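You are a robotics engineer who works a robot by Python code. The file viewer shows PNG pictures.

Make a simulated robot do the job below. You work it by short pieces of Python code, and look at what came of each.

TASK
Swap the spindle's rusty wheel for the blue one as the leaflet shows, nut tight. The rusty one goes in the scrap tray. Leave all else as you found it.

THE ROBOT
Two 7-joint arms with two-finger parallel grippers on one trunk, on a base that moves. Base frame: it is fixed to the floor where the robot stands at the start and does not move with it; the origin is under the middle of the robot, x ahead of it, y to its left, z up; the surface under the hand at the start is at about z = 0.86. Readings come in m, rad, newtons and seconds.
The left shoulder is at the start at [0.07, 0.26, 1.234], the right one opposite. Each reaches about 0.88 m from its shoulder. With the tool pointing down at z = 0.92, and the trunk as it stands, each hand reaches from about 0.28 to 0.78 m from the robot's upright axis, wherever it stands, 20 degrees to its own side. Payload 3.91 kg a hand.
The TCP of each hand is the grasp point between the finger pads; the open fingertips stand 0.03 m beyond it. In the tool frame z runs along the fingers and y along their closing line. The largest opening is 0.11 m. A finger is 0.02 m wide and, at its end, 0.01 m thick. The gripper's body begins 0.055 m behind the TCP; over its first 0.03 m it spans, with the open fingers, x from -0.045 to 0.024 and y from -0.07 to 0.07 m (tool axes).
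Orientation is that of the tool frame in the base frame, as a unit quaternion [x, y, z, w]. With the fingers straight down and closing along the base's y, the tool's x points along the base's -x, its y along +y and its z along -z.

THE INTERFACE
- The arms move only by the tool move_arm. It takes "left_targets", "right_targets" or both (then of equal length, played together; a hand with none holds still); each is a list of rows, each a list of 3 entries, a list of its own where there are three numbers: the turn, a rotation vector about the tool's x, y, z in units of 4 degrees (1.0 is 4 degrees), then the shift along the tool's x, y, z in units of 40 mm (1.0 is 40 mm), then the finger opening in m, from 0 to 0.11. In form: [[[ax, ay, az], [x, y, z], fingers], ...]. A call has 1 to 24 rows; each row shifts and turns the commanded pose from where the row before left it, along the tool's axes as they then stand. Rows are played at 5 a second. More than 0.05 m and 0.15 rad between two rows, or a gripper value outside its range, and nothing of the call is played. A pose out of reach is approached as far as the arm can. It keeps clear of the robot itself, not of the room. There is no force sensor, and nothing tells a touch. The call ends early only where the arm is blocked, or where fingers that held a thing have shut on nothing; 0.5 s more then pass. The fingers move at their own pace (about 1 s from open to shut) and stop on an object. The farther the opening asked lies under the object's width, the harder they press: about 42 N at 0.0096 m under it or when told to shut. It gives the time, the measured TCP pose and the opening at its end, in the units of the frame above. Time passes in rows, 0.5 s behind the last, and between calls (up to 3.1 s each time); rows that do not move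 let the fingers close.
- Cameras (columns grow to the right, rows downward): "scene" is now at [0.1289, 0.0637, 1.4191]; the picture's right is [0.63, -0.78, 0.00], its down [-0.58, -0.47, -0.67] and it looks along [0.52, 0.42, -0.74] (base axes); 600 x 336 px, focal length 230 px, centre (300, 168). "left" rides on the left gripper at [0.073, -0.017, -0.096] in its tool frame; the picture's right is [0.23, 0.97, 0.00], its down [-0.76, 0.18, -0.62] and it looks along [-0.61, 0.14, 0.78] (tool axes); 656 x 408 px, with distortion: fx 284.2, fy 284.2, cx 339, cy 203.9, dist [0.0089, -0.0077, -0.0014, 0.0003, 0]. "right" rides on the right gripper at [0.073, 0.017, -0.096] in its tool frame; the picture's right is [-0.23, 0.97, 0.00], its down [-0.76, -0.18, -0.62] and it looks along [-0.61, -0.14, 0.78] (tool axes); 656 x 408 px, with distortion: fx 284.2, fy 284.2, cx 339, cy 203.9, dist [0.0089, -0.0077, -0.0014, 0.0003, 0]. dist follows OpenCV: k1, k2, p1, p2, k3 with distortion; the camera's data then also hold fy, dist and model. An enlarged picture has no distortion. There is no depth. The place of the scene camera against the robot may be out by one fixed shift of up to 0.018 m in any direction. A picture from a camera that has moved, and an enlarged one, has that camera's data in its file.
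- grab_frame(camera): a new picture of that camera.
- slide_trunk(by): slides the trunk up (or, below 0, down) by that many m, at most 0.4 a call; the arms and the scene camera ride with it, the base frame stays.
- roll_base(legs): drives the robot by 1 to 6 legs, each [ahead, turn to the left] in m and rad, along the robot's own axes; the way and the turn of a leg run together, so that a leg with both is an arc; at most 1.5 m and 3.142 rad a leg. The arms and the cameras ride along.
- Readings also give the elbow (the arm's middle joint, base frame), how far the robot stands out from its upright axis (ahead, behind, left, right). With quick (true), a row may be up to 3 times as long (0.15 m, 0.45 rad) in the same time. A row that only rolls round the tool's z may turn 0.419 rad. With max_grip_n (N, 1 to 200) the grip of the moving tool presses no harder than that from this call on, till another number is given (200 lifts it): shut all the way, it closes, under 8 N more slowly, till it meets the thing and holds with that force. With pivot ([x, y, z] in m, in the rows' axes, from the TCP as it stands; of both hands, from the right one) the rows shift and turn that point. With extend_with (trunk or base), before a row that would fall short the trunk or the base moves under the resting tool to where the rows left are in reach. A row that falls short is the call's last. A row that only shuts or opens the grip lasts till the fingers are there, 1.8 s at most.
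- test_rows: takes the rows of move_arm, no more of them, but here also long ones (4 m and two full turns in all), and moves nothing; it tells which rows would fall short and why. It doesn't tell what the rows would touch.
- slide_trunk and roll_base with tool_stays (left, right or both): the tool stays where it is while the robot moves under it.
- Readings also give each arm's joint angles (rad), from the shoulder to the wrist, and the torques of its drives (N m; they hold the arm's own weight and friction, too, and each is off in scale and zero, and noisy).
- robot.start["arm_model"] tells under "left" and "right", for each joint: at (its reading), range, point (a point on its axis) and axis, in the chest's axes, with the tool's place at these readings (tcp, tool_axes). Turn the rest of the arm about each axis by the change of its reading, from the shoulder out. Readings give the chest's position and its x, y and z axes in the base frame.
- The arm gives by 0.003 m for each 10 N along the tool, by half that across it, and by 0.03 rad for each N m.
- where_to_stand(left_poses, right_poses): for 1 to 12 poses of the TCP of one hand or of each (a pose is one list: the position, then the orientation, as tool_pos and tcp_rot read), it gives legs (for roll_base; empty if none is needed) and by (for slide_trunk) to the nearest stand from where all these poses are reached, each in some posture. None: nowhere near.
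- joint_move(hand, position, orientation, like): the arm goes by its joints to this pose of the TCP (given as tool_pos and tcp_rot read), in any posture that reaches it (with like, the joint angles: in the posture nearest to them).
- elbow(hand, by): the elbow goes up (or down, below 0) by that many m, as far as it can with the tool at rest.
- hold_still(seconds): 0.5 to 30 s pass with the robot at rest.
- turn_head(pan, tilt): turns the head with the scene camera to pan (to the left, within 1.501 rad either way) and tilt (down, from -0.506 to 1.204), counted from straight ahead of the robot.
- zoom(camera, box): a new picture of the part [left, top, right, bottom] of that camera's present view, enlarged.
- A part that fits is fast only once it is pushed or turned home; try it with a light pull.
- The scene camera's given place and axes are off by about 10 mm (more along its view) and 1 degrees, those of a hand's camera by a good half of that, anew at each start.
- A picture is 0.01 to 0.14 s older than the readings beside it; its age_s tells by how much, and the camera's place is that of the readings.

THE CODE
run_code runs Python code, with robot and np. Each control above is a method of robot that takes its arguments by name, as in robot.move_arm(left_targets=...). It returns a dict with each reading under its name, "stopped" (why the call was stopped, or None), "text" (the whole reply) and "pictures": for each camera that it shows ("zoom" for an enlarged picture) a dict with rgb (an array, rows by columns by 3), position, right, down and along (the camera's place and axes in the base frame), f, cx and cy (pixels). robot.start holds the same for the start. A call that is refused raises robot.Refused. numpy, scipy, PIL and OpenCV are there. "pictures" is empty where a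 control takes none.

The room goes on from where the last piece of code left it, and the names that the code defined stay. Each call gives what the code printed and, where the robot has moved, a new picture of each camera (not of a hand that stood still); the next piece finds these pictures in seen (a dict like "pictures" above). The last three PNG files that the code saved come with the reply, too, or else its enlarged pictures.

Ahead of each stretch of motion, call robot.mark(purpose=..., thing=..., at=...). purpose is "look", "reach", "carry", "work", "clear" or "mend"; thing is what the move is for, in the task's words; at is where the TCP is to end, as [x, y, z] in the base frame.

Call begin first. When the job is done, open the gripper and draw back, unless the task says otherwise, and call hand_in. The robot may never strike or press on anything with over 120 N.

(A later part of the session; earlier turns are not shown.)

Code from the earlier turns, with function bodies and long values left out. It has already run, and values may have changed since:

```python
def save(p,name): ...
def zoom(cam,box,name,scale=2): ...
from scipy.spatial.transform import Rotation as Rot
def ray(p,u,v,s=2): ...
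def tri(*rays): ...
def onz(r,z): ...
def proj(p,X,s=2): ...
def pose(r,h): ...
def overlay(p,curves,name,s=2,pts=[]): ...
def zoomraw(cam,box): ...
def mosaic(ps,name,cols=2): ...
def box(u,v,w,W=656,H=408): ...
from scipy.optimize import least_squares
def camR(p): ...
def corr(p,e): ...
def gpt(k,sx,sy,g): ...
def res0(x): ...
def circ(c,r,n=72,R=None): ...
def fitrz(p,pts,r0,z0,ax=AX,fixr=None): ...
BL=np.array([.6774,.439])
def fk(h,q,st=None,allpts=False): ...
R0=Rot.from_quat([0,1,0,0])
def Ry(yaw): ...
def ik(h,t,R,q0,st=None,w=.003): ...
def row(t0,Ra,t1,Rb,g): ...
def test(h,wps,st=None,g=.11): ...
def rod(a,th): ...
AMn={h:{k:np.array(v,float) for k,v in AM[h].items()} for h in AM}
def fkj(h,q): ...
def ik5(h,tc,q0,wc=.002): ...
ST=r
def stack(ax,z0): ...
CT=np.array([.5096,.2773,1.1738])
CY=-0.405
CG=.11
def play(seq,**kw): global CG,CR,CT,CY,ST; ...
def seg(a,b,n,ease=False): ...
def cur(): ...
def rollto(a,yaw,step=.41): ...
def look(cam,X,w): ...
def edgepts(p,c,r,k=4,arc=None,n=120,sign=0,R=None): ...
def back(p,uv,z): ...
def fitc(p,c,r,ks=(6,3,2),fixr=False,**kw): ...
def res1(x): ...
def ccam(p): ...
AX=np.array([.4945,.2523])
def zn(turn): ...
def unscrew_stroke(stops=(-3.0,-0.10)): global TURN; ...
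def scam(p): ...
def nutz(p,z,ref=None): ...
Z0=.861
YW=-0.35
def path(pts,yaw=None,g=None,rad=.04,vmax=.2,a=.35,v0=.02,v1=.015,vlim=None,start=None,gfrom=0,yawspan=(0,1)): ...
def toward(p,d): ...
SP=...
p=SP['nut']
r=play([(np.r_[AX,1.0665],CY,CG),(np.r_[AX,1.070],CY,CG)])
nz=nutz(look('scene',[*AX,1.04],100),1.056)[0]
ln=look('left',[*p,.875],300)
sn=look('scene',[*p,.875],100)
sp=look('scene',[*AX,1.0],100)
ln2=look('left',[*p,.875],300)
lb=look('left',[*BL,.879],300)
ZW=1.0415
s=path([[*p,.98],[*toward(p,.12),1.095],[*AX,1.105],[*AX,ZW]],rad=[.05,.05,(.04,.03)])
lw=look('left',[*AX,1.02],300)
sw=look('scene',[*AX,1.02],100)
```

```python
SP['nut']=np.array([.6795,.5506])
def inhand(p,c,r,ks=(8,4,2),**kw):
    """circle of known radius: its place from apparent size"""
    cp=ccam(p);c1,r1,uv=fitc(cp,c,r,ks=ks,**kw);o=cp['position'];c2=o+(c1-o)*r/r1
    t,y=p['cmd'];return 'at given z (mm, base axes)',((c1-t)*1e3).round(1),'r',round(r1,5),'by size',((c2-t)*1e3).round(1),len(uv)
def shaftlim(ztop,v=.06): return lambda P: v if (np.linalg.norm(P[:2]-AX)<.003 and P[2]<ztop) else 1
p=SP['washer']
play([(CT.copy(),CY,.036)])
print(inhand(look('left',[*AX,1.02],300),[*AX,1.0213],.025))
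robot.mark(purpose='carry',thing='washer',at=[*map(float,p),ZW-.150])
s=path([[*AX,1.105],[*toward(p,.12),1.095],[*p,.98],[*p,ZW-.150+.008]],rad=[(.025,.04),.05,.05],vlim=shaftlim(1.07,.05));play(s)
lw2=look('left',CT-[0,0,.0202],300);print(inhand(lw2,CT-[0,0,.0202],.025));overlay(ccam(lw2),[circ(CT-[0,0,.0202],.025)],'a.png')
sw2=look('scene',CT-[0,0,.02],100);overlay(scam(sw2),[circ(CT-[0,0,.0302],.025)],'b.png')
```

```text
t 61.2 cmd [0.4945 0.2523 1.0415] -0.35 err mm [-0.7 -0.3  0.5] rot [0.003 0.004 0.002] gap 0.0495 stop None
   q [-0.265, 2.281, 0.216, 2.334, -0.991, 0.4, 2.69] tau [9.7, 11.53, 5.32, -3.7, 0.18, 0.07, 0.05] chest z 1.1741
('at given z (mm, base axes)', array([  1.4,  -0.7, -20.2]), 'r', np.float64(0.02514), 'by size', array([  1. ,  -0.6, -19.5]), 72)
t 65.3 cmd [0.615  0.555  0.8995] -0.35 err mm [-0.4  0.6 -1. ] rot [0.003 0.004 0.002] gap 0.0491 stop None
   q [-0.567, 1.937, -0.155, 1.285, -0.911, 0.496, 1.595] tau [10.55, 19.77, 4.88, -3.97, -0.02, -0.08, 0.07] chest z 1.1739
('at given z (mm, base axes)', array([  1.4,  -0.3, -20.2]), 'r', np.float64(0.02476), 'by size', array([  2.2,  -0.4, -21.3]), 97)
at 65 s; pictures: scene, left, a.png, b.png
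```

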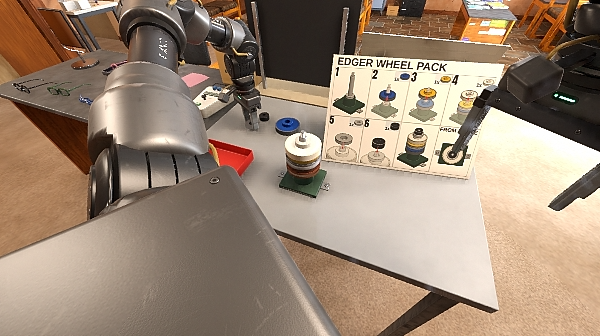

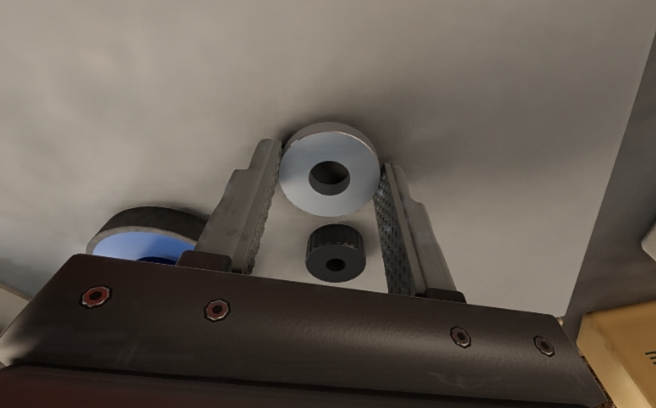

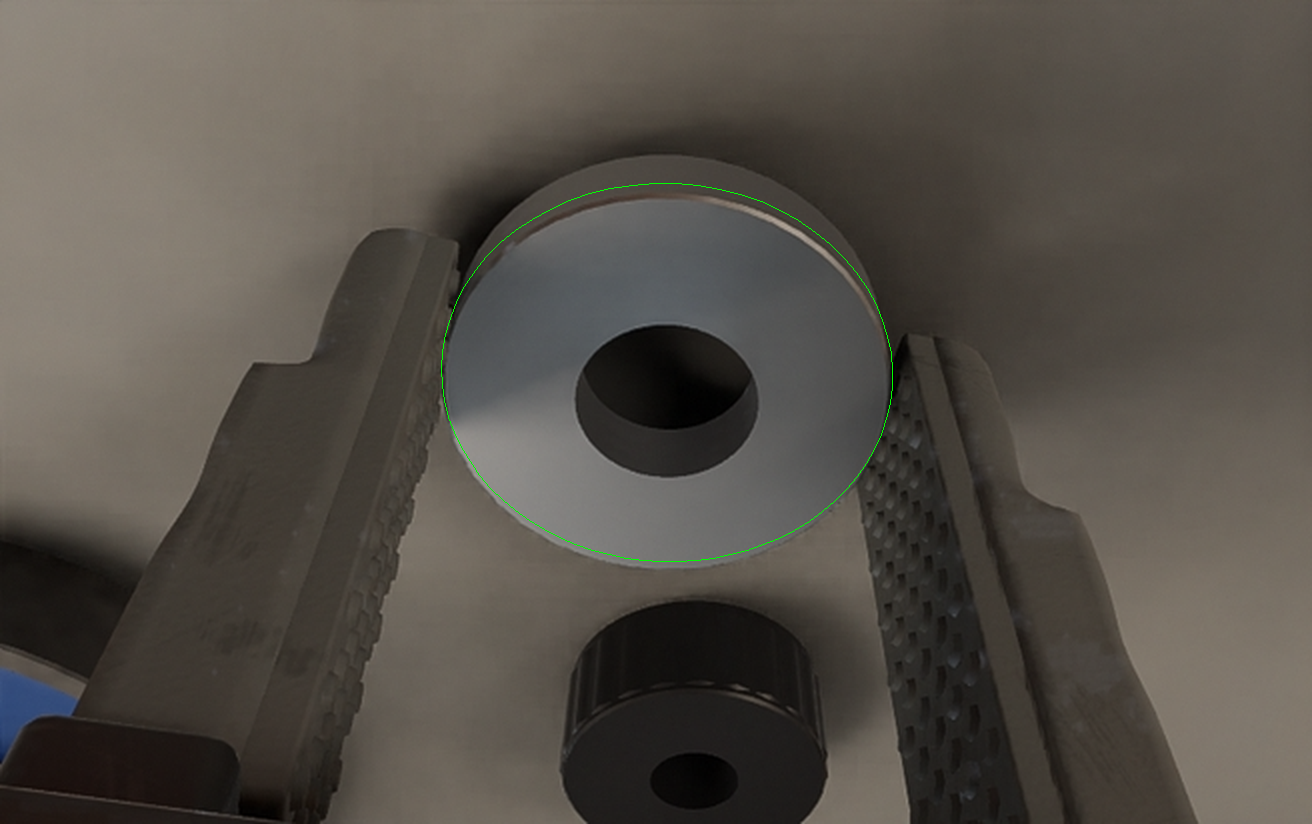

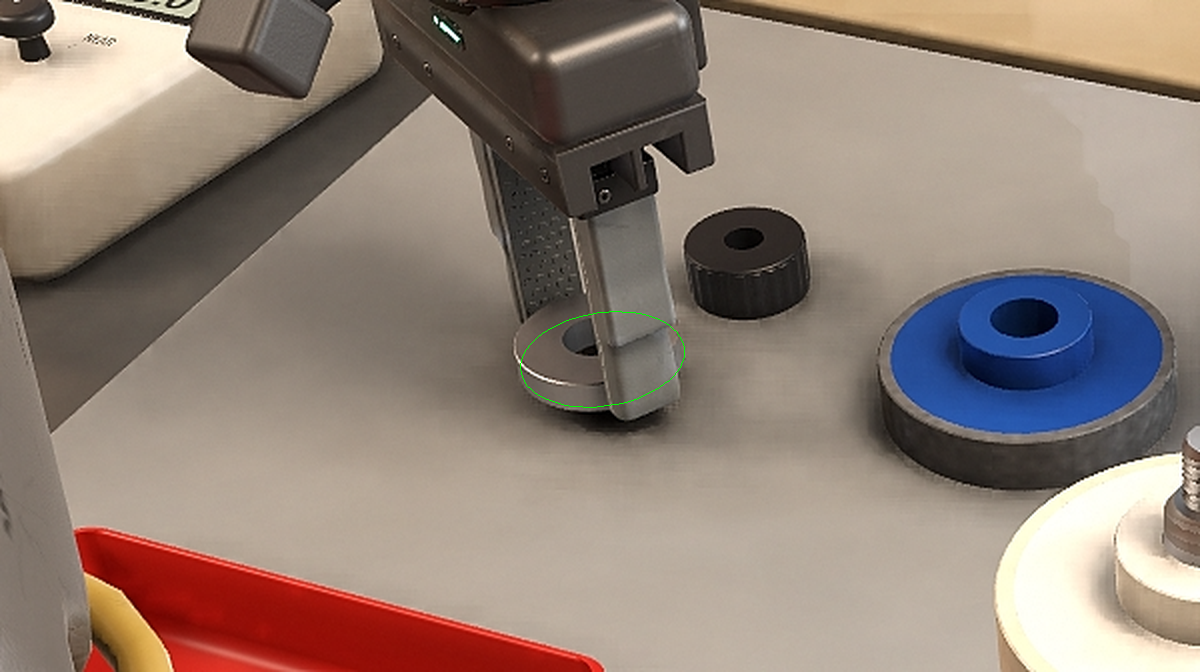

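```python
zt=ZW-.1503
play([(np.r_[p,zt+.003],CY,CG),(np.r_[p,zt],CY,CG),(np.r_[p,zt],CY,CG),(np.r_[p,zt],CY,.068)])
lq=look('left',[*p,.871],300);c,r_,uv=fitc(ccam(lq),[*p,.871],.0248,ks=(8,4,2));print('washer',c,r_);overlay(ccam(lq),[circ(c,r_)],'a.png')
ZR={'white':1.0115,'yellow':.9815,'rusty':.9515,'blue':.9515};ZT=.8912
AXW=AX+[.0006,-.0003]
robot.mark(purpose='reach',thing='white wheel',at=[*map(float,AXW),ZR['white']])
s=path([[*p,.98],[*toward(p,.14),1.085],[*AXW,1.09],[*AXW,ZR['white']]],rad=[.05,.05,(.04,.035)],g=.11,gfrom=.04);play(s)
def checkwheel(name,zt=None):
    zt=zt or CT[2]-.0122
    lp=look('left',[*CT[:2],zt],380);sp=look('scene',[*CT[:2],zt],110)
    overlay(ccam(lp),[circ([*CT[:2],zt],.041)],'b.png');overlay(scam(sp),[circ([*CT[:2],zt],.045)],'c.png')
    print(name,inhand(lp,[*CT[:2],zt],.041));return lp,sp
lwh,swh=checkwheel('white')
```

```text
t 66.6 cmd [0.615  0.555  0.8912] -0.35 err mm [-0.8  1.   0.3] rot [0.001 0.006 0.002] gap 0.0681 stop None
   q [-0.6, 1.932, -0.138, 1.278, -0.895, 0.492, 1.6] tau [10.34, 19.26, 4.65, -3.89, 0.05, -0.02, 0.03] chest z 1.1739
washer [0.617  0.5541 0.871 ] 0.02497074346605266
t 70.4 cmd [0.4951 0.252  1.0115] -0.35 err mm [-0.9  0.  -0.4] rot [0.003 0.004 0.002] gap 0.1098 stop None
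   q [-0.36, 2.243, 0.232, 2.347, -0.979, 0.298, 2.7] tau [10.5, 11.54, 5.17, -2.64, 0.12, -0.03, 0.1] chest z 1.1741
white ('at given z (mm, base axes)', array([  1.4,   0.3, -12.2]), 'r', np.float64(0.0417), 'by size', array([  0.1,   0.5, -10.4]), 111)
at 70 s; pictures: scene, left, a.png, b.png, c.png
```

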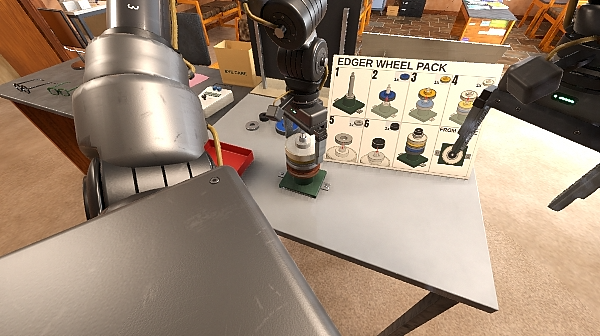

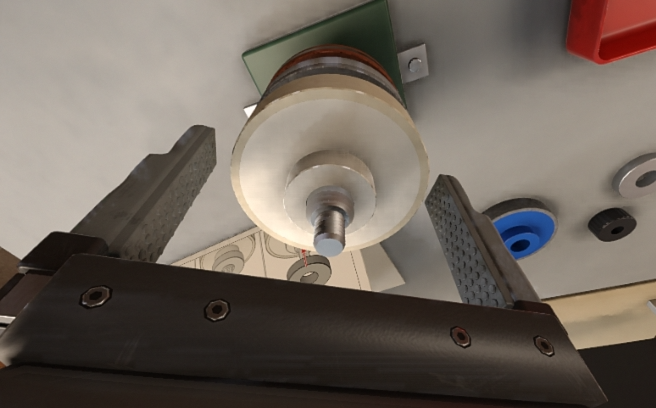

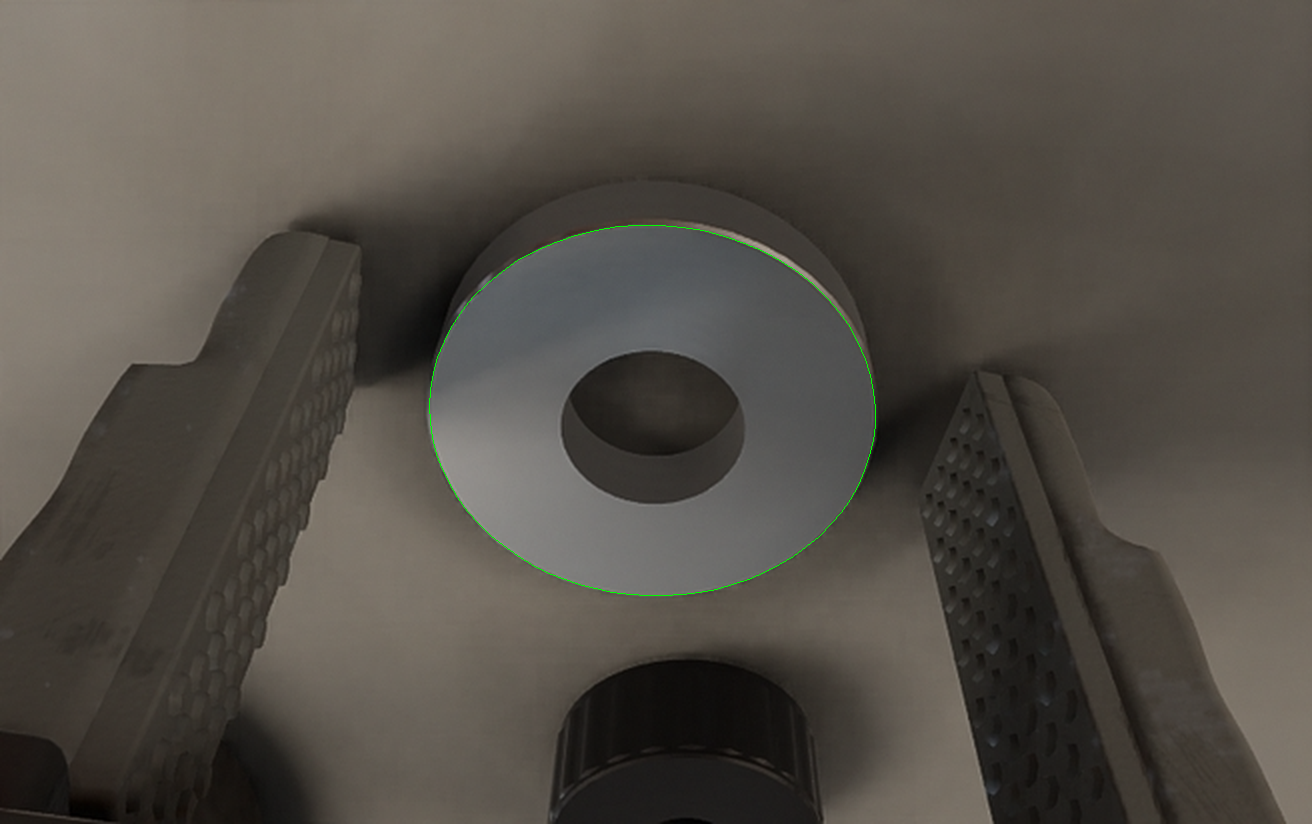

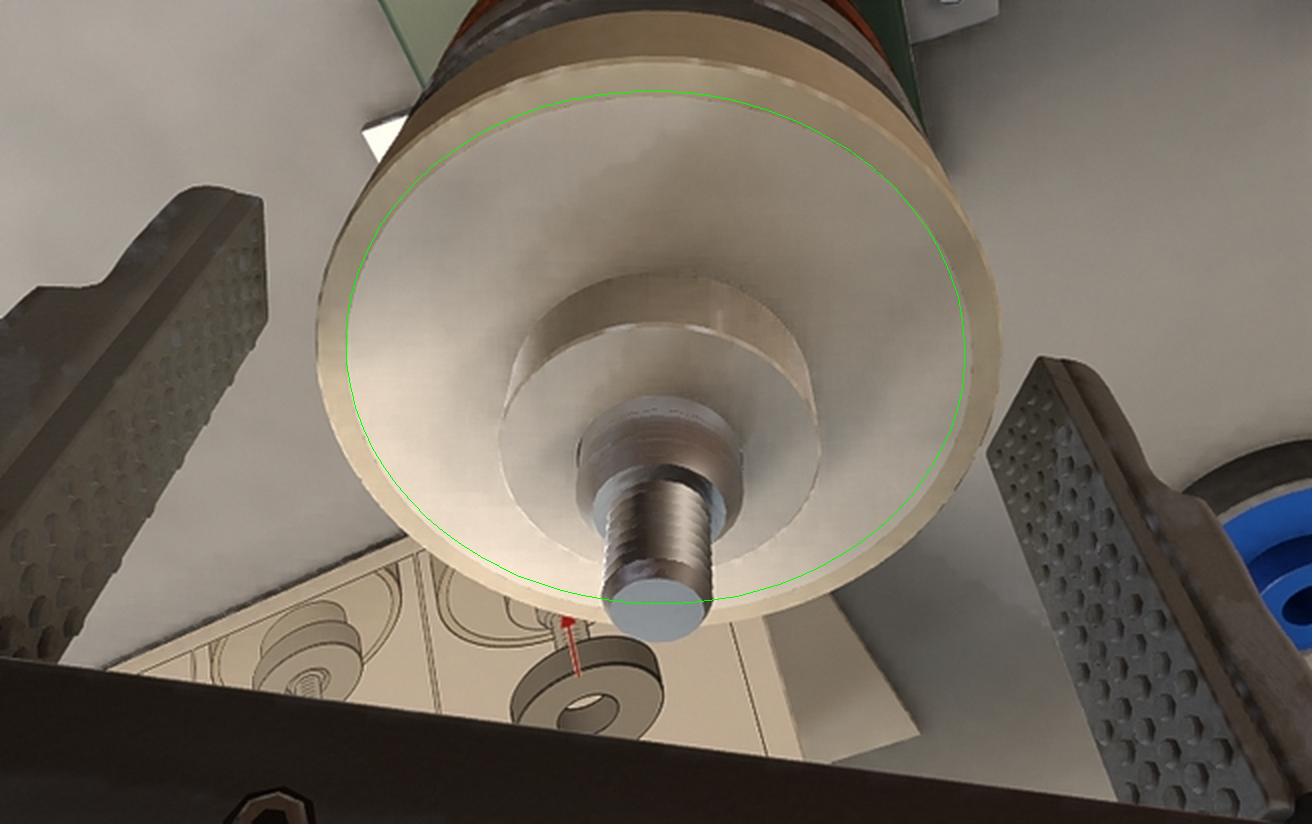

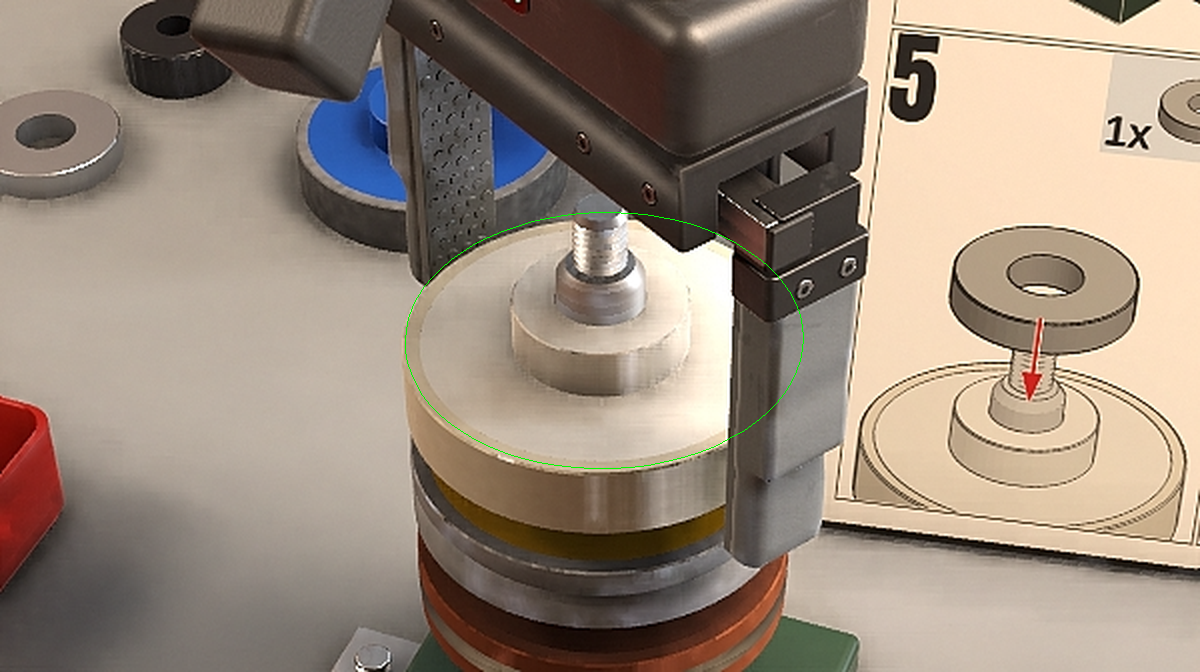

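```python
SP['washer']=np.array([.616,.5545])
def Ry(y):
    y=complex(y);return Rot.from_rotvec([0,0,y.real])*Rot.from_rotvec([0,y.imag,0])*R0
import builtins
def round(v,n=None): return np.round(v,n or 0) if isinstance(v,(complex,np.complexfloating)) else builtins.round(v,n)
TH=np.radians(35);ZG=.018
def att(phi): return complex(phi-2*np.pi,TH)
def tcp(xy,zb,y):
    """TCP for a wheel whose underside is at zb"""
    return np.r_[xy,zb+.0175]-Ry(y).apply([0,0,ZG])
def ik6(t,R,q0,wc=.002):
    C=np.array(ST['chest axes']);tc=C@(t-ST['chest position']);Rc=C@R.as_matrix();rg=AMn['left']['range'];mid=rg.mean(1);hw=(rg[:,1]-rg[:,0])/2
    def f(q):
        a,B,J,P=fkj('left',q);return np.r_[a-tc,.2*Rot.from_matrix(B@Rc.T).as_rotvec(),wc*((q-mid)/hw)**3]
    s=least_squares(f,q0,bounds=(rg[:,0],rg[:,1]),max_nfev=100);q=s.x
    return q,np.linalg.norm(s.fun[:6]),np.min(np.minimum(q-rg[:,0],rg[:,1]-q))
for n,xy,zb,phis in(('sp',AX,.9213,(1.2,1.6,2.0,2.3)),('sp',AX,1.06,(1.2,1.6,2.0,2.3)),('blue',BL,Z0,(2.4,2.8,3.1)),('yel',SP['yellow'],Z0,(2.4,2.8)),('white',SP['white'],Z0,(2.4,2.8)),('tray',SP['tray'],Z0,(1.77,2.4))):
    for phi in phis:
        y=att(phi);q,e,m=ik6(tcp(xy,zb,y),Ry(y),np.array([-.4,2.1,0,2,-.7,.3,phi-3.5]));print(n,zb,phi,q.round(2),round(e,4),round(m,2))
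# spindle tip
for p_ in (lw,lwh):
    cp=ccam(p_);uv=(646,502) if p_ is lw else (658,610);print(tri(ray(cp,*uv),ray(scam(sw),600,268)))
y1=att(1.7);y2=att(2.75)
print(test('left',[([*AXW,1.1],YW),([*SP['white'],1.0],-2.6),([*SP['white'],.89],-2.6),(tcp(AX+[0,.1],1.03,y1),y1),(tcp(AX,.9513,y1),y1),(tcp(AX,1.06,y1),y1),(tcp(SP['yellow'],Z0,y2),y2),(tcp(AX+[0,.1],1.0,y1),y1),(tcp(AX,.9213,y1),y1),(tcp(AX,1.06,y1),y1),(tcp(SP['tray'],Z0,y1),y1),(tcp(BL,.95,y2),y2),(tcp(BL,Z0,y2),y2),(tcp(AX,1.06,y1),y1),(tcp(AX,.9213,y1),y1)],ST))
```

```text
sp 0.9213 1.2 [-0.19  1.93 -0.21  2.07 -0.66  0.62 -2.43] 0.0 0.44
sp 0.9213 1.6 [ 0.35  1.85 -0.65  2.22 -0.66  0.37 -2.08] 0.0 0.3
sp 0.9213 2.0 [ 0.61  1.88 -0.92  2.38 -0.59  0.06 -1.71] 0.0 0.14
sp 0.9213 2.3 [ 0.44  1.93 -0.85  2.49 -0.48 -0.21 -1.42] 0.0 0.02
sp 1.06 1.2 [ 0.11  2.08 -0.15  2.06 -0.81  0.91 -2.31] 0.0 0.45
sp 1.06 1.6 [ 0.47  2.   -0.36  2.21 -0.82  0.69 -1.89] 0.0 0.31
sp 1.06 2.0 [ 0.68  2.02 -0.48  2.37 -0.82  0.43 -1.45] 0.0 0.14
sp 1.06 2.3 [ 0.64  2.07 -0.43  2.5  -0.8   0.22 -1.1 ] 0.0 0.02
blue 0.861 2.4 [ 0.04  1.74 -0.59  1.53 -0.42  0.37 -1.77] 0.0 0.83
blue 0.861 2.8 [ 0.32  1.74 -0.81  1.72 -0.47 -0.01 -1.4 ] 0.0 0.79
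blue 0.861 3.1 [ 0.28  1.71 -0.7   1.81 -0.6  -0.27 -1.09] 0.0 0.7
yel 0.861 2.4 [ 0.36  1.96 -1.22  1.92 -0.08  0.22 -1.71] 0.0 0.59
yel 0.861 2.8 [ 0.5   1.96 -1.28  2.09 -0.16 -0.16 -1.39] 0.0 0.43
white 0.861 2.4 [ 0.04  1.98 -1.48  1.54  0.56  0.56 -1.58] 0.0 0.58
white 0.861 2.8 [ 0.08  2.05 -1.51  1.75  0.48  0.21 -1.36] 0.0 0.52
tray 0.861 1.77 [-0.2   2.07 -1.55  1.8   0.68  0.71 -2.24] 0.0 0.49
tray 0.861 2.4 [-0.02  2.09 -1.79  2.02  0.79  0.31 -1.88] 0.0 0.47
(array([0.4951, 0.2521, 1.0362]), [0.0005, 0.0005])
(array([0.4957, 0.2526, 1.036 ]), [0.0007, 0.0007])
every row is in reach
at 70 s; pictures: scene
```

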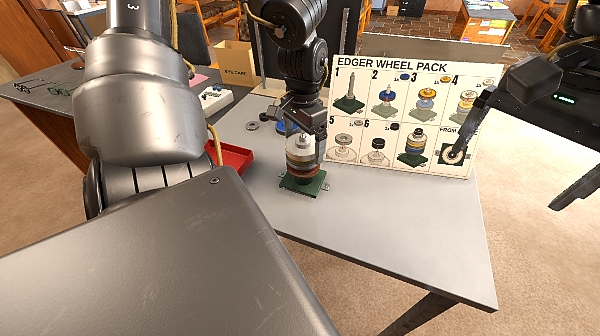

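```python
p=SP['white']
play([(CT.copy(),CY,.076)])
lwh2=look('left',[*AX,.9993],380);print(inhand(lwh2,[*AX,.9993],.0415))
robot.mark(purpose='carry',thing='white wheel',at=[*map(float,p),ZT])
def turn_between(s,yaw,i0,i1):
    y0=s[i0-1][1] if i0>0 else CY;n=i1-i0
    assert abs(yaw-y0)/n<.149,(abs(yaw-y0)/n,n)
    return [(P,y if i<i0 else y0+(yaw-y0)*min(1,(i-i0+1)/n),g) for i,(P,y,g) in enumerate(s)]
s=path([[*AXW,1.105],[*toward(p,.12),1.095],[*p,.98],[*p,ZT+.008]],rad=[(.027,.04),.05,.05],vlim=shaftlim(1.06,.06),vmax=.17)
i0=next(i for i,a in enumerate(s) if a[0][2]>1.075);print(len(s),i0);assert len(s)<=24
s=turn_between(s,CY-.145*(len(s)-i0-1),i0,len(s)-1);play(s)
lwh3,swh3=checkwheel('white')
```

```text
t 71.2 cmd [0.4951 0.252  1.0115] -0.35 err mm [-0.2 -0.7  0.2] rot [0.    0.002 0.002] gap 0.0881 stop None
   q [-0.358, 2.243, 0.232, 2.347, -0.981, 0.3, 2.7] tau [10.17, 12.21, 5.12, -2.2, 0.31, 0.31, 0.12] chest z 1.1741
('at given z (mm, base axes)', array([  0.6,   0. , -12.2]), 'r', np.float64(0.0414), 'by size', array([  0.8,  -0. , -12.5]), 112)
21 5
t 75.9 cmd [0.527  0.572  0.8992] -2.525 err mm [ 0.2 -0.4 -1.1] rot [ 0.003  0.003 -0.005] gap 0.0884 stop None
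   q [0.0, 1.97, -0.78, 1.599, -0.787, 0.379, -0.531] tau [6.4, 24.98, 5.53, -3.81, 0.04, 0.01, 0.13] chest z 1.1743
white ('at given z (mm, base axes)', array([ -0.4,  -0.6, -12.2]), 'r', np.float64(0.04142), 'by size', array([  0.1,  -0.1, -11.1]), 120)
at 76 s; pictures: scene, left, b.png, c.png
```

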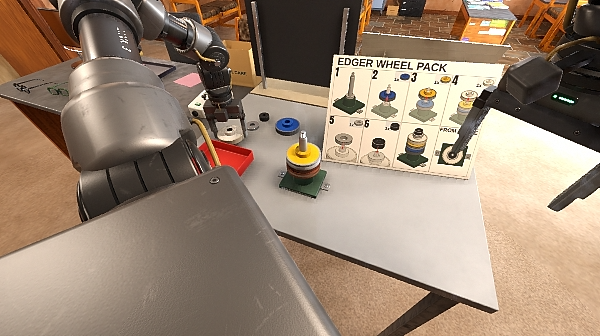

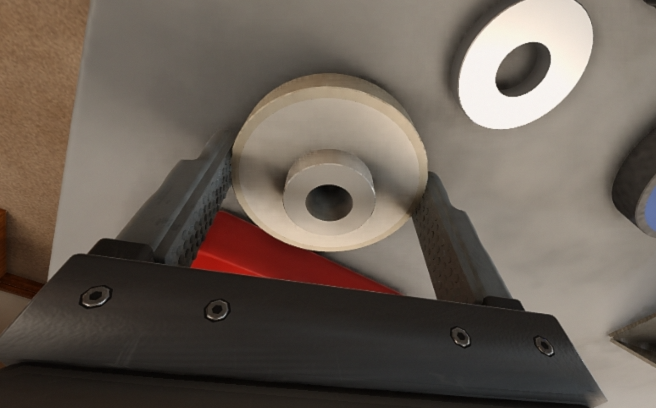

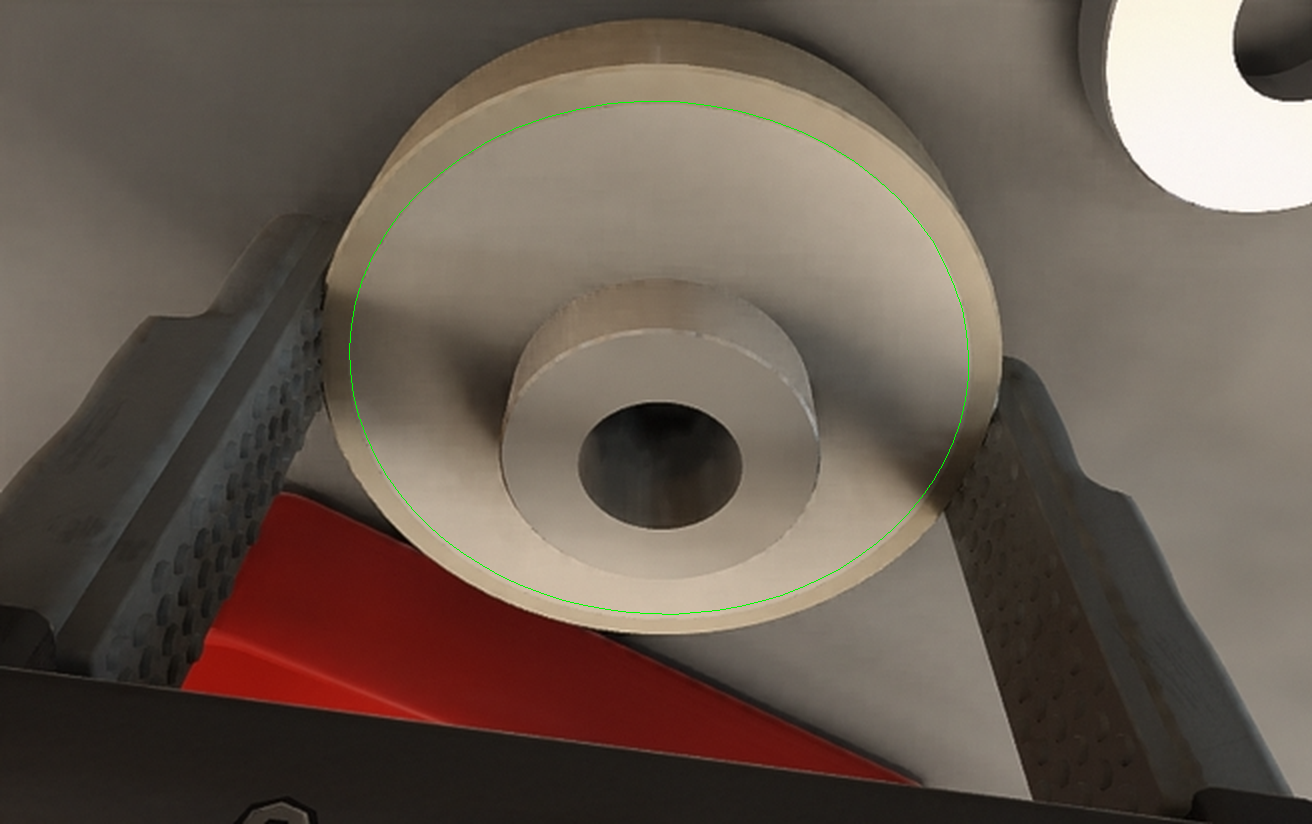

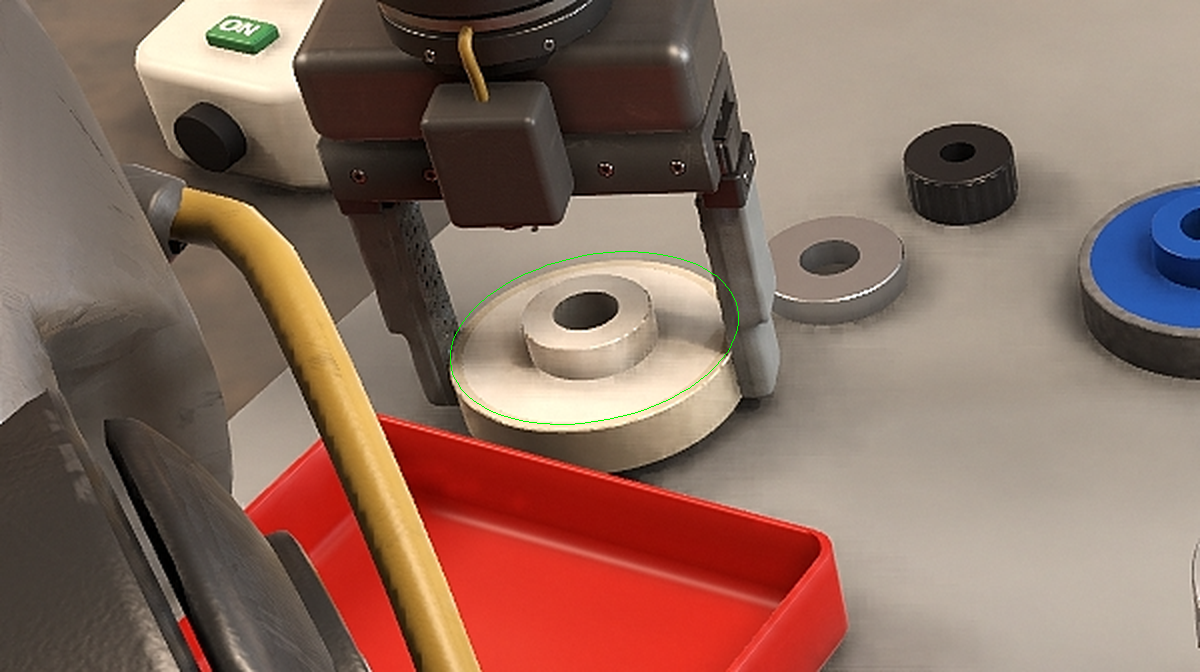

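```python
def setdown(z,g=.11):
    P=CT[:2];return play([(np.r_[P,z+.003],CY,CG),(np.r_[P,z],CY,CG),(np.r_[P,z],CY,CG),(np.r_[P,z],CY,g)])
setdown(ZT+.0005)
lq=look('left',[*p,.879],380);c,r_,uv=fitc(ccam(lq),[*p,.879],.0413,ks=(8,4,2));print('white',c,r_);SP['white']=c[:2]
Y1=att(1.5);LD=np.array([np.cos(1.5),np.sin(1.5),0])
T=tcp(AX,.9513,Y1)
robot.mark(purpose='reach',thing='yellow wheel',at=[*map(float,T)])
s=path([[*p,1.02],T+LD*.10+[0,0,.05],T+LD*.025+[0,0,.015]],rad=[(.07,.06),.04],vmax=.095)
i0=next(i for i,a in enumerate(s) if a[0][2]>.925);print(len(s),i0)
s=turn_between(s,Y1,i0,len(s)-1)
print(np.array([np.r_[a[0],np.real(a[1]),np.imag(a[1])] for a in s]));assert len(s)<=24
play(s)
ly=look('left',[*AX,.9693],420);sy=look('scene',[*AX,1.02],170)
overlay(ccam(ly),[circ([*AX,.9693],.041),circ([*AX,1.0362],.005)],'a.png');overlay(scam(sy),[circ([*AX,.9693],.045)],'b.png')
print(fitc(ccam(ly),[*AX,.9693],.041,ks=(8,4,2))[:2])
```

```text
t 77.3 cmd [0.527  0.572  0.8917] -2.525 err mm [0.5 0.2 0.3] rot [ 0.001  0.003 -0.003] gap 0.11 stop None
   q [-0.009, 1.955, -0.775, 1.588, -0.784, 0.37, -0.534] tau [4.97, 22.44, 5.08, -3.59, -0.02, 0.0, 0.04] chest z 1.1743
white [0.5257 0.5707 0.879 ] 0.04168408413756591
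23 2
[[ 0.527   0.572   0.9022 -2.525   0.    ]
 [ 0.527   0.572   0.9206 -2.525   0.    ]
 [ 0.527   0.572   0.9391 -2.6379  0.0305]
 [ 0.527   0.5718  0.9575 -2.7508  0.0611]
 [ 0.5267  0.5695  0.9758 -2.8637  0.0916]
 [ 0.526   0.5636  0.9932 -2.9766  0.1222]
 [ 0.5247  0.5529  1.0081 -3.0895  0.1527]
 [ 0.523   0.5376  1.0182 -3.2025  0.1833]
 [ 0.5209  0.52    1.0231 -3.3154  0.2138]
 [ 0.5187  0.5017  1.0245 -3.4283  0.2443]
 [ 0.5166  0.4834  1.0257 -3.5412  0.2749]
 [ 0.5144  0.4651  1.0269 -3.6541  0.3054]
 [ 0.5123  0.4468  1.0281 -3.767   0.336 ]
 [ 0.5101  0.4285  1.0293 -3.8799  0.3665]
 [ 0.5079  0.4102  1.0305 -3.9928  0.3971]
 [ 0.5058  0.3919  1.0313 -4.1057  0.4276]
 [ 0.5039  0.3736  1.0303 -4.2186  0.4581]
 [ 0.5021  0.3555  1.027  -4.3315  0.4887]
 [ 0.5006  0.338   1.0216 -4.4445  0.5192]
 [ 0.4994  0.3211  1.0142 -4.5574  0.5498]
 [ 0.4982  0.3048  1.0066 -4.6703  0.5803]
 [ 0.4974  0.2932  1.0012 -4.7832  0.6109]
 [ 0.497   0.2875  0.9985 -4.7832  0.6109]]
t 82.3 cmd [0.497  0.2875 0.9985] (-4.783+0.611j) err mm [ 1.3 -1.   1.5] rot [-0.001  0.001 -0.001] gap 0.11 stop None
   q [0.105, 2.11, -0.595, 2.15, -0.377, 0.604, -2.131] tau [5.72, 17.66, 6.31, -2.01, 1.03, 0.24, 0.08] chest z 1.1727
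(array([0.494 , 0.254 , 0.9693]), np.float64(0.04103709654677216))
at 82 s; pictures: scene, left, a.png, b.png
```

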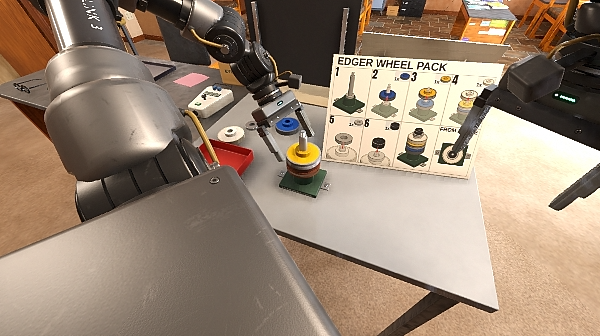

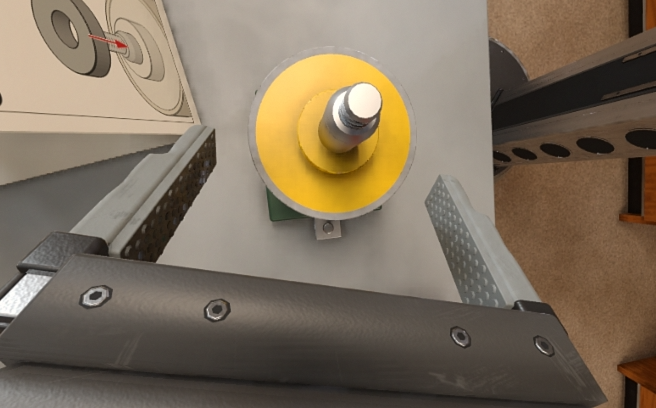

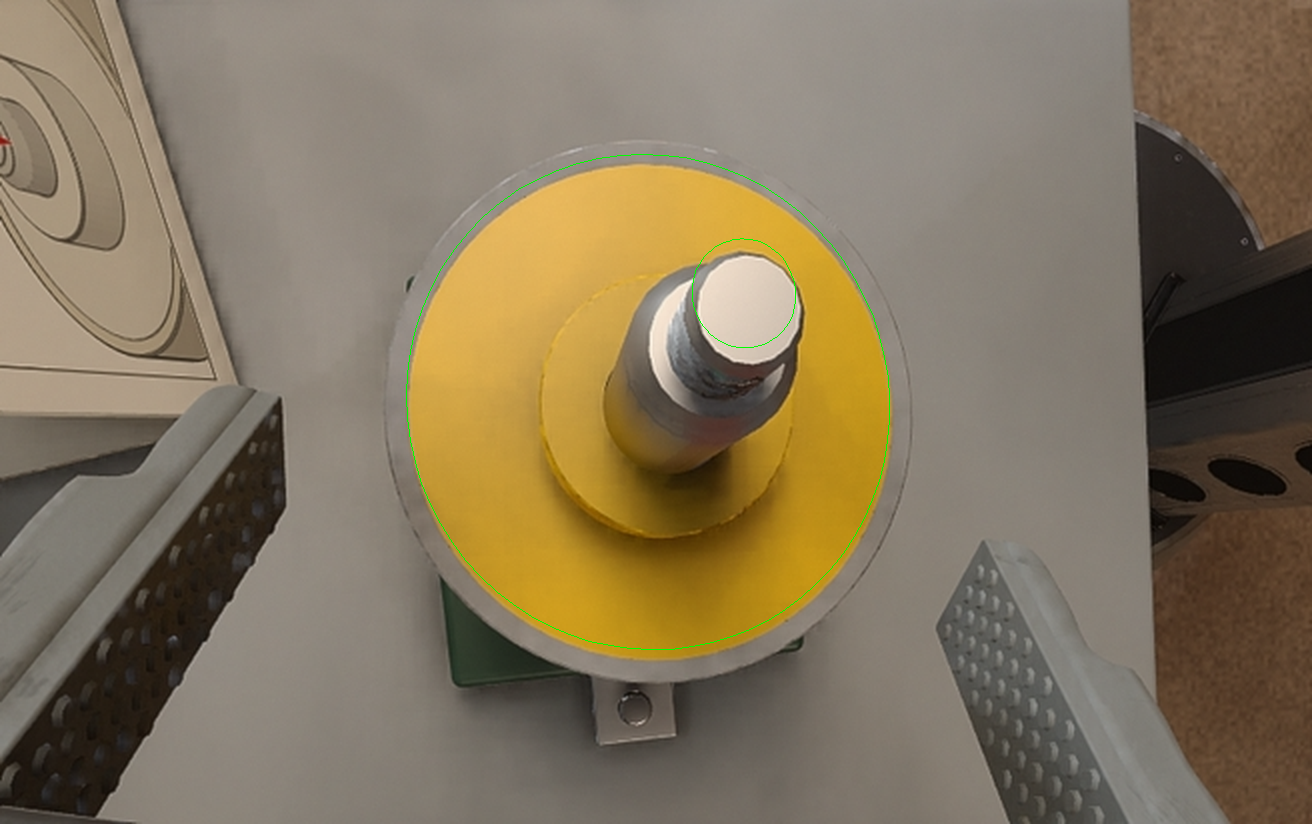

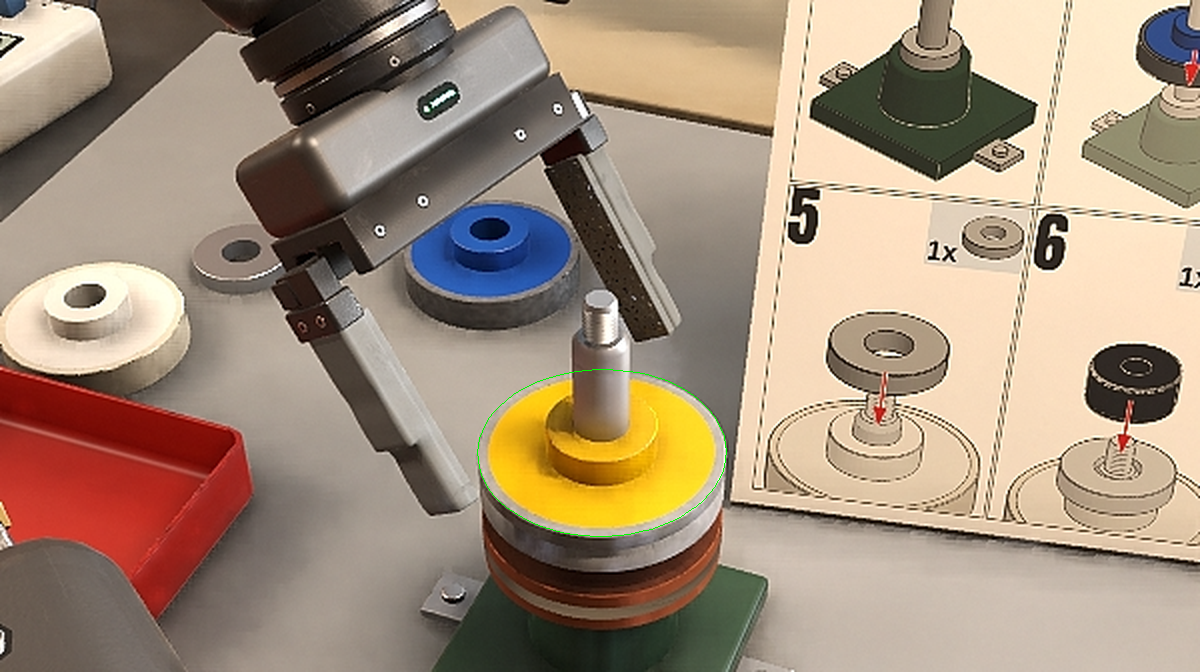

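```python
AXT=np.array([.4941,.2535]);T=tcp(AXT,.9513,Y1)
s=path([T],vmax=.08);s+=[(T,CY,.11),(T,CY,.076)];play(s)
def wheelpos(zb,r=.041,name='a.png',ks=(8,4,2)):
    G=CT+Ry(CY).apply([0,0,ZG]);lp=look('left',[*G[:2],zb+.018],420);c,r_,uv=fitc(ccam(lp),[*G[:2],zb+.018],r,ks=ks)
    overlay(ccam(lp),[circ(c,r_),circ(c+[0,0,.012],.02),circ([*AXT,1.0362],.005)],name);print('wheel',c,round(r_,5),len(uv),'from grip point mm',((c-G)*1e3).round(1));return c,lp
c,ly1=wheelpos(.9513)
robot.mark(purpose='carry',thing='yellow wheel',at=[*map(float,tcp(SP['yellow'],Z0,att(2.7)))])
play(path([tcp(AXT,1.042,Y1)],vmax=.06,v1=.04))
c,ly2=wheelpos(1.042,name='b.png')
sy2=look('scene',[*AX,1.03],130);overlay(scam(sy2),[circ([*AX,1.06],.045),circ([*AX,1.042],.045)],'c.png')
```

```text
t 84.0 cmd [0.4948 0.2638 0.9835] (-4.783+0.611j) err mm [-0.2 -0.5 -0.5] rot [-0.002  0.002  0.001] gap 0.0887 stop None
   q [0.038, 2.065, -0.515, 2.192, -0.391, 0.515, -2.093] tau [6.09, 16.78, 5.85, -1.35, 0.99, 0.4, 0.03] chest z 1.1727
wheel [0.494  0.2533 0.9693] 0.04109 120 from grip point mm [-0.1 -0.2  0.5]
t 86.1 cmd [0.4948 0.2638 1.0742] (-4.783+0.611j) err mm [ 0.7  0.  -0. ] rot [0.    0.001 0.002] gap 0.089 stop None
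   q [0.187, 2.22, -0.473, 2.187, -0.396, 0.721, -1.965] tau [5.96, 15.66, 6.97, -3.89, 1.57, 0.41, 0.02] chest z 1.1746
wheel [0.494  0.2533 1.06  ] 0.04109 120 from grip point mm [-0.1 -0.2  0.5]
at 86 s; pictures: scene, left, a.png, b.png, c.png
```

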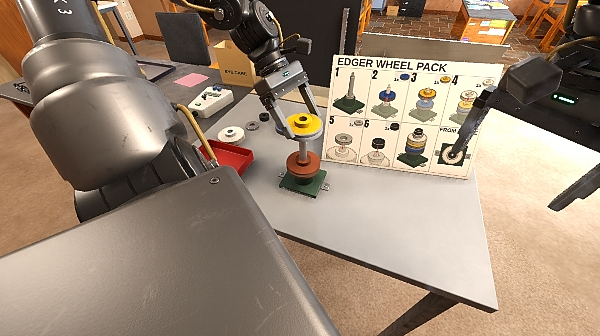

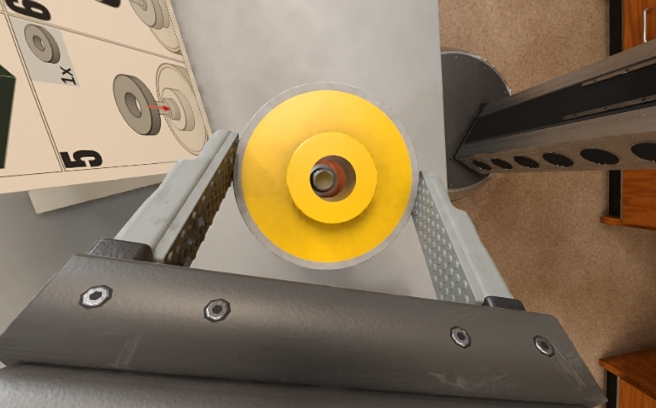

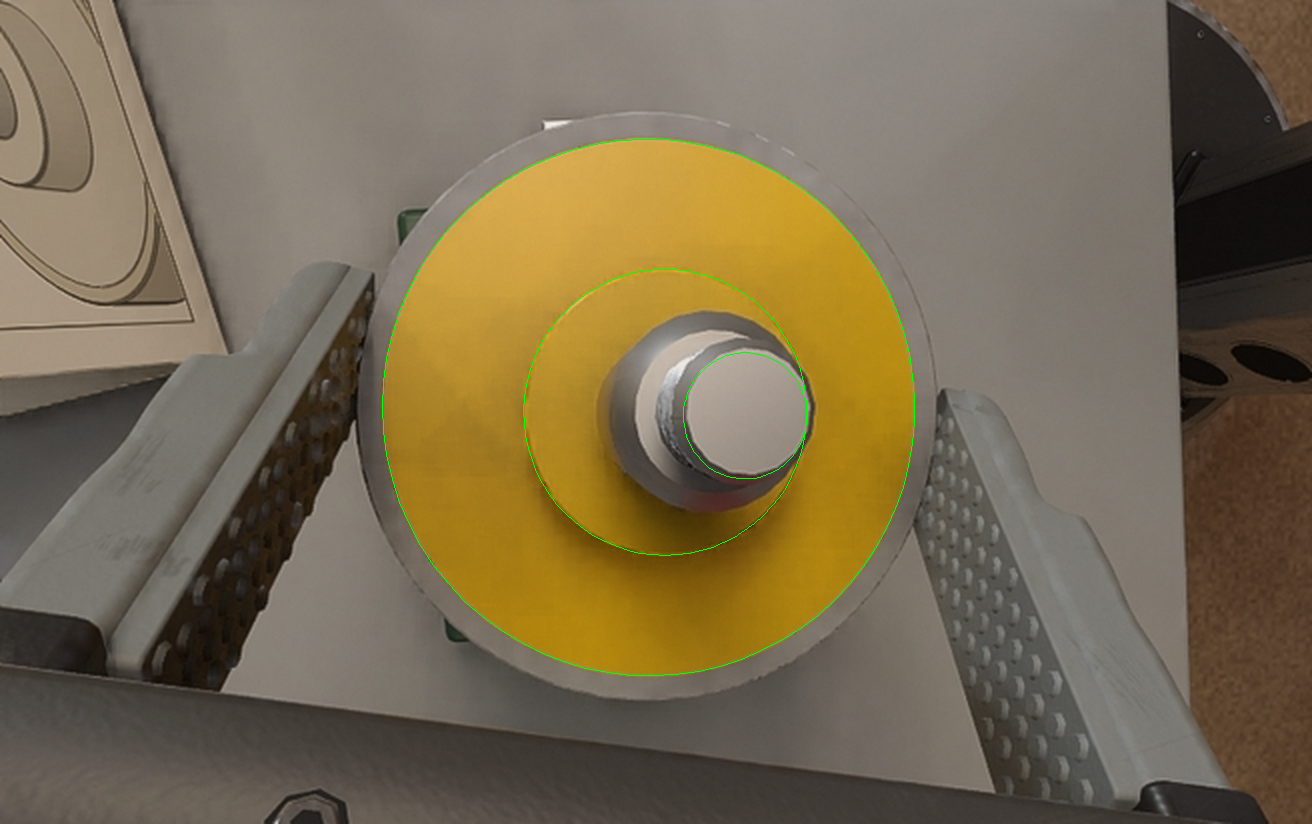

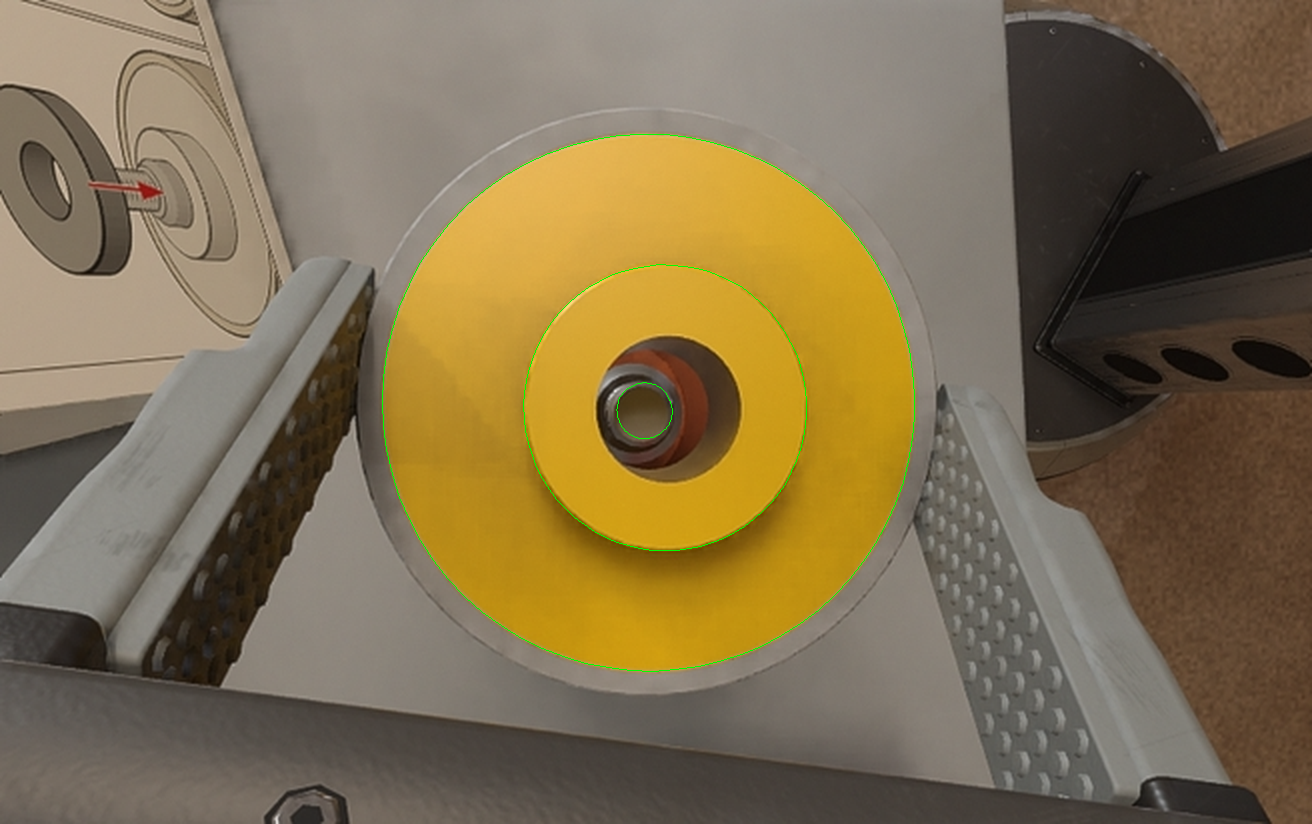

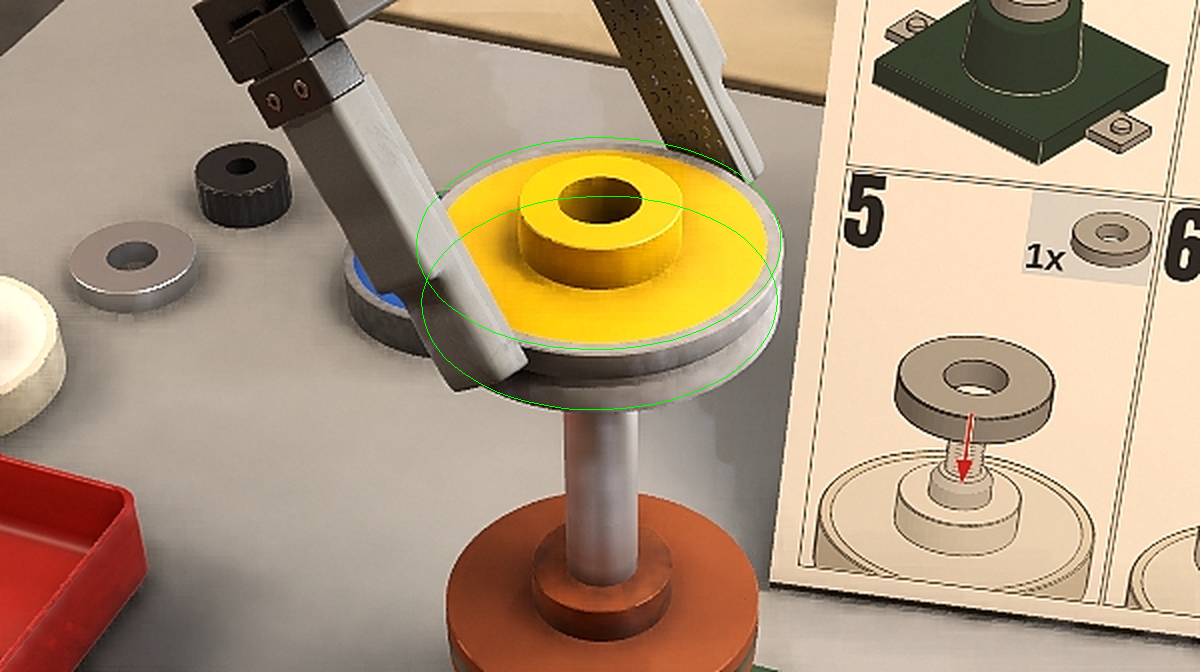

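```python
p=SP['yellow']=np.array([.567,.372])
s=path([tcp(AXT,1.06,Y1),tcp(p,1.055,Y1),tcp(p,Z0+.008,Y1)],rad=[(.016,.03),(.06,.08)]);print(len(s));play(s)
c,_=wheelpos(Z0+.008);assert np.linalg.norm(c[:2]-p)<.002
setdown(tcp(p,Z0+.0003,Y1)[2])
c,_=wheelpos(Z0);SP['yellow']=c[:2]
sy3=look('scene',[*p,.9],150);overlay(scam(sy3),[],'b.png')
```

```text
12
t 89.1 cmd [0.5677 0.3823 0.9012] (-4.783+0.611j) err mm [0.1 1.8 0.2] rot [0.    0.003 0.002] gap 0.089 stop None
   q [-0.302, 1.932, -0.483, 1.665, -0.337, 0.78, -2.41] tau [9.84, 21.36, 6.14, -2.38, 1.12, 0.71, 0.14] chest z 1.1746
wheel [0.5669 0.3718 0.887 ] 0.04109 120 from grip point mm [-0.1 -0.2  0.5]
t 90.4 cmd [0.5677 0.3823 0.8935] (-4.783+0.611j) err mm [-0.7 -1.  -0.4] rot [-0.002  0.002  0.001] gap 0.1098 stop None
   q [-0.332, 1.92, -0.463, 1.66, -0.335, 0.771, -2.416] tau [8.83, 19.63, 5.42, -2.4, 0.77, 0.44, 0.05] chest z 1.1746
wheel [0.5675 0.372  0.879 ] 0.04126 120 from grip point mm [0.5 0.  0.2]
at 90 s; pictures: scene, left, a.png, b.png
```

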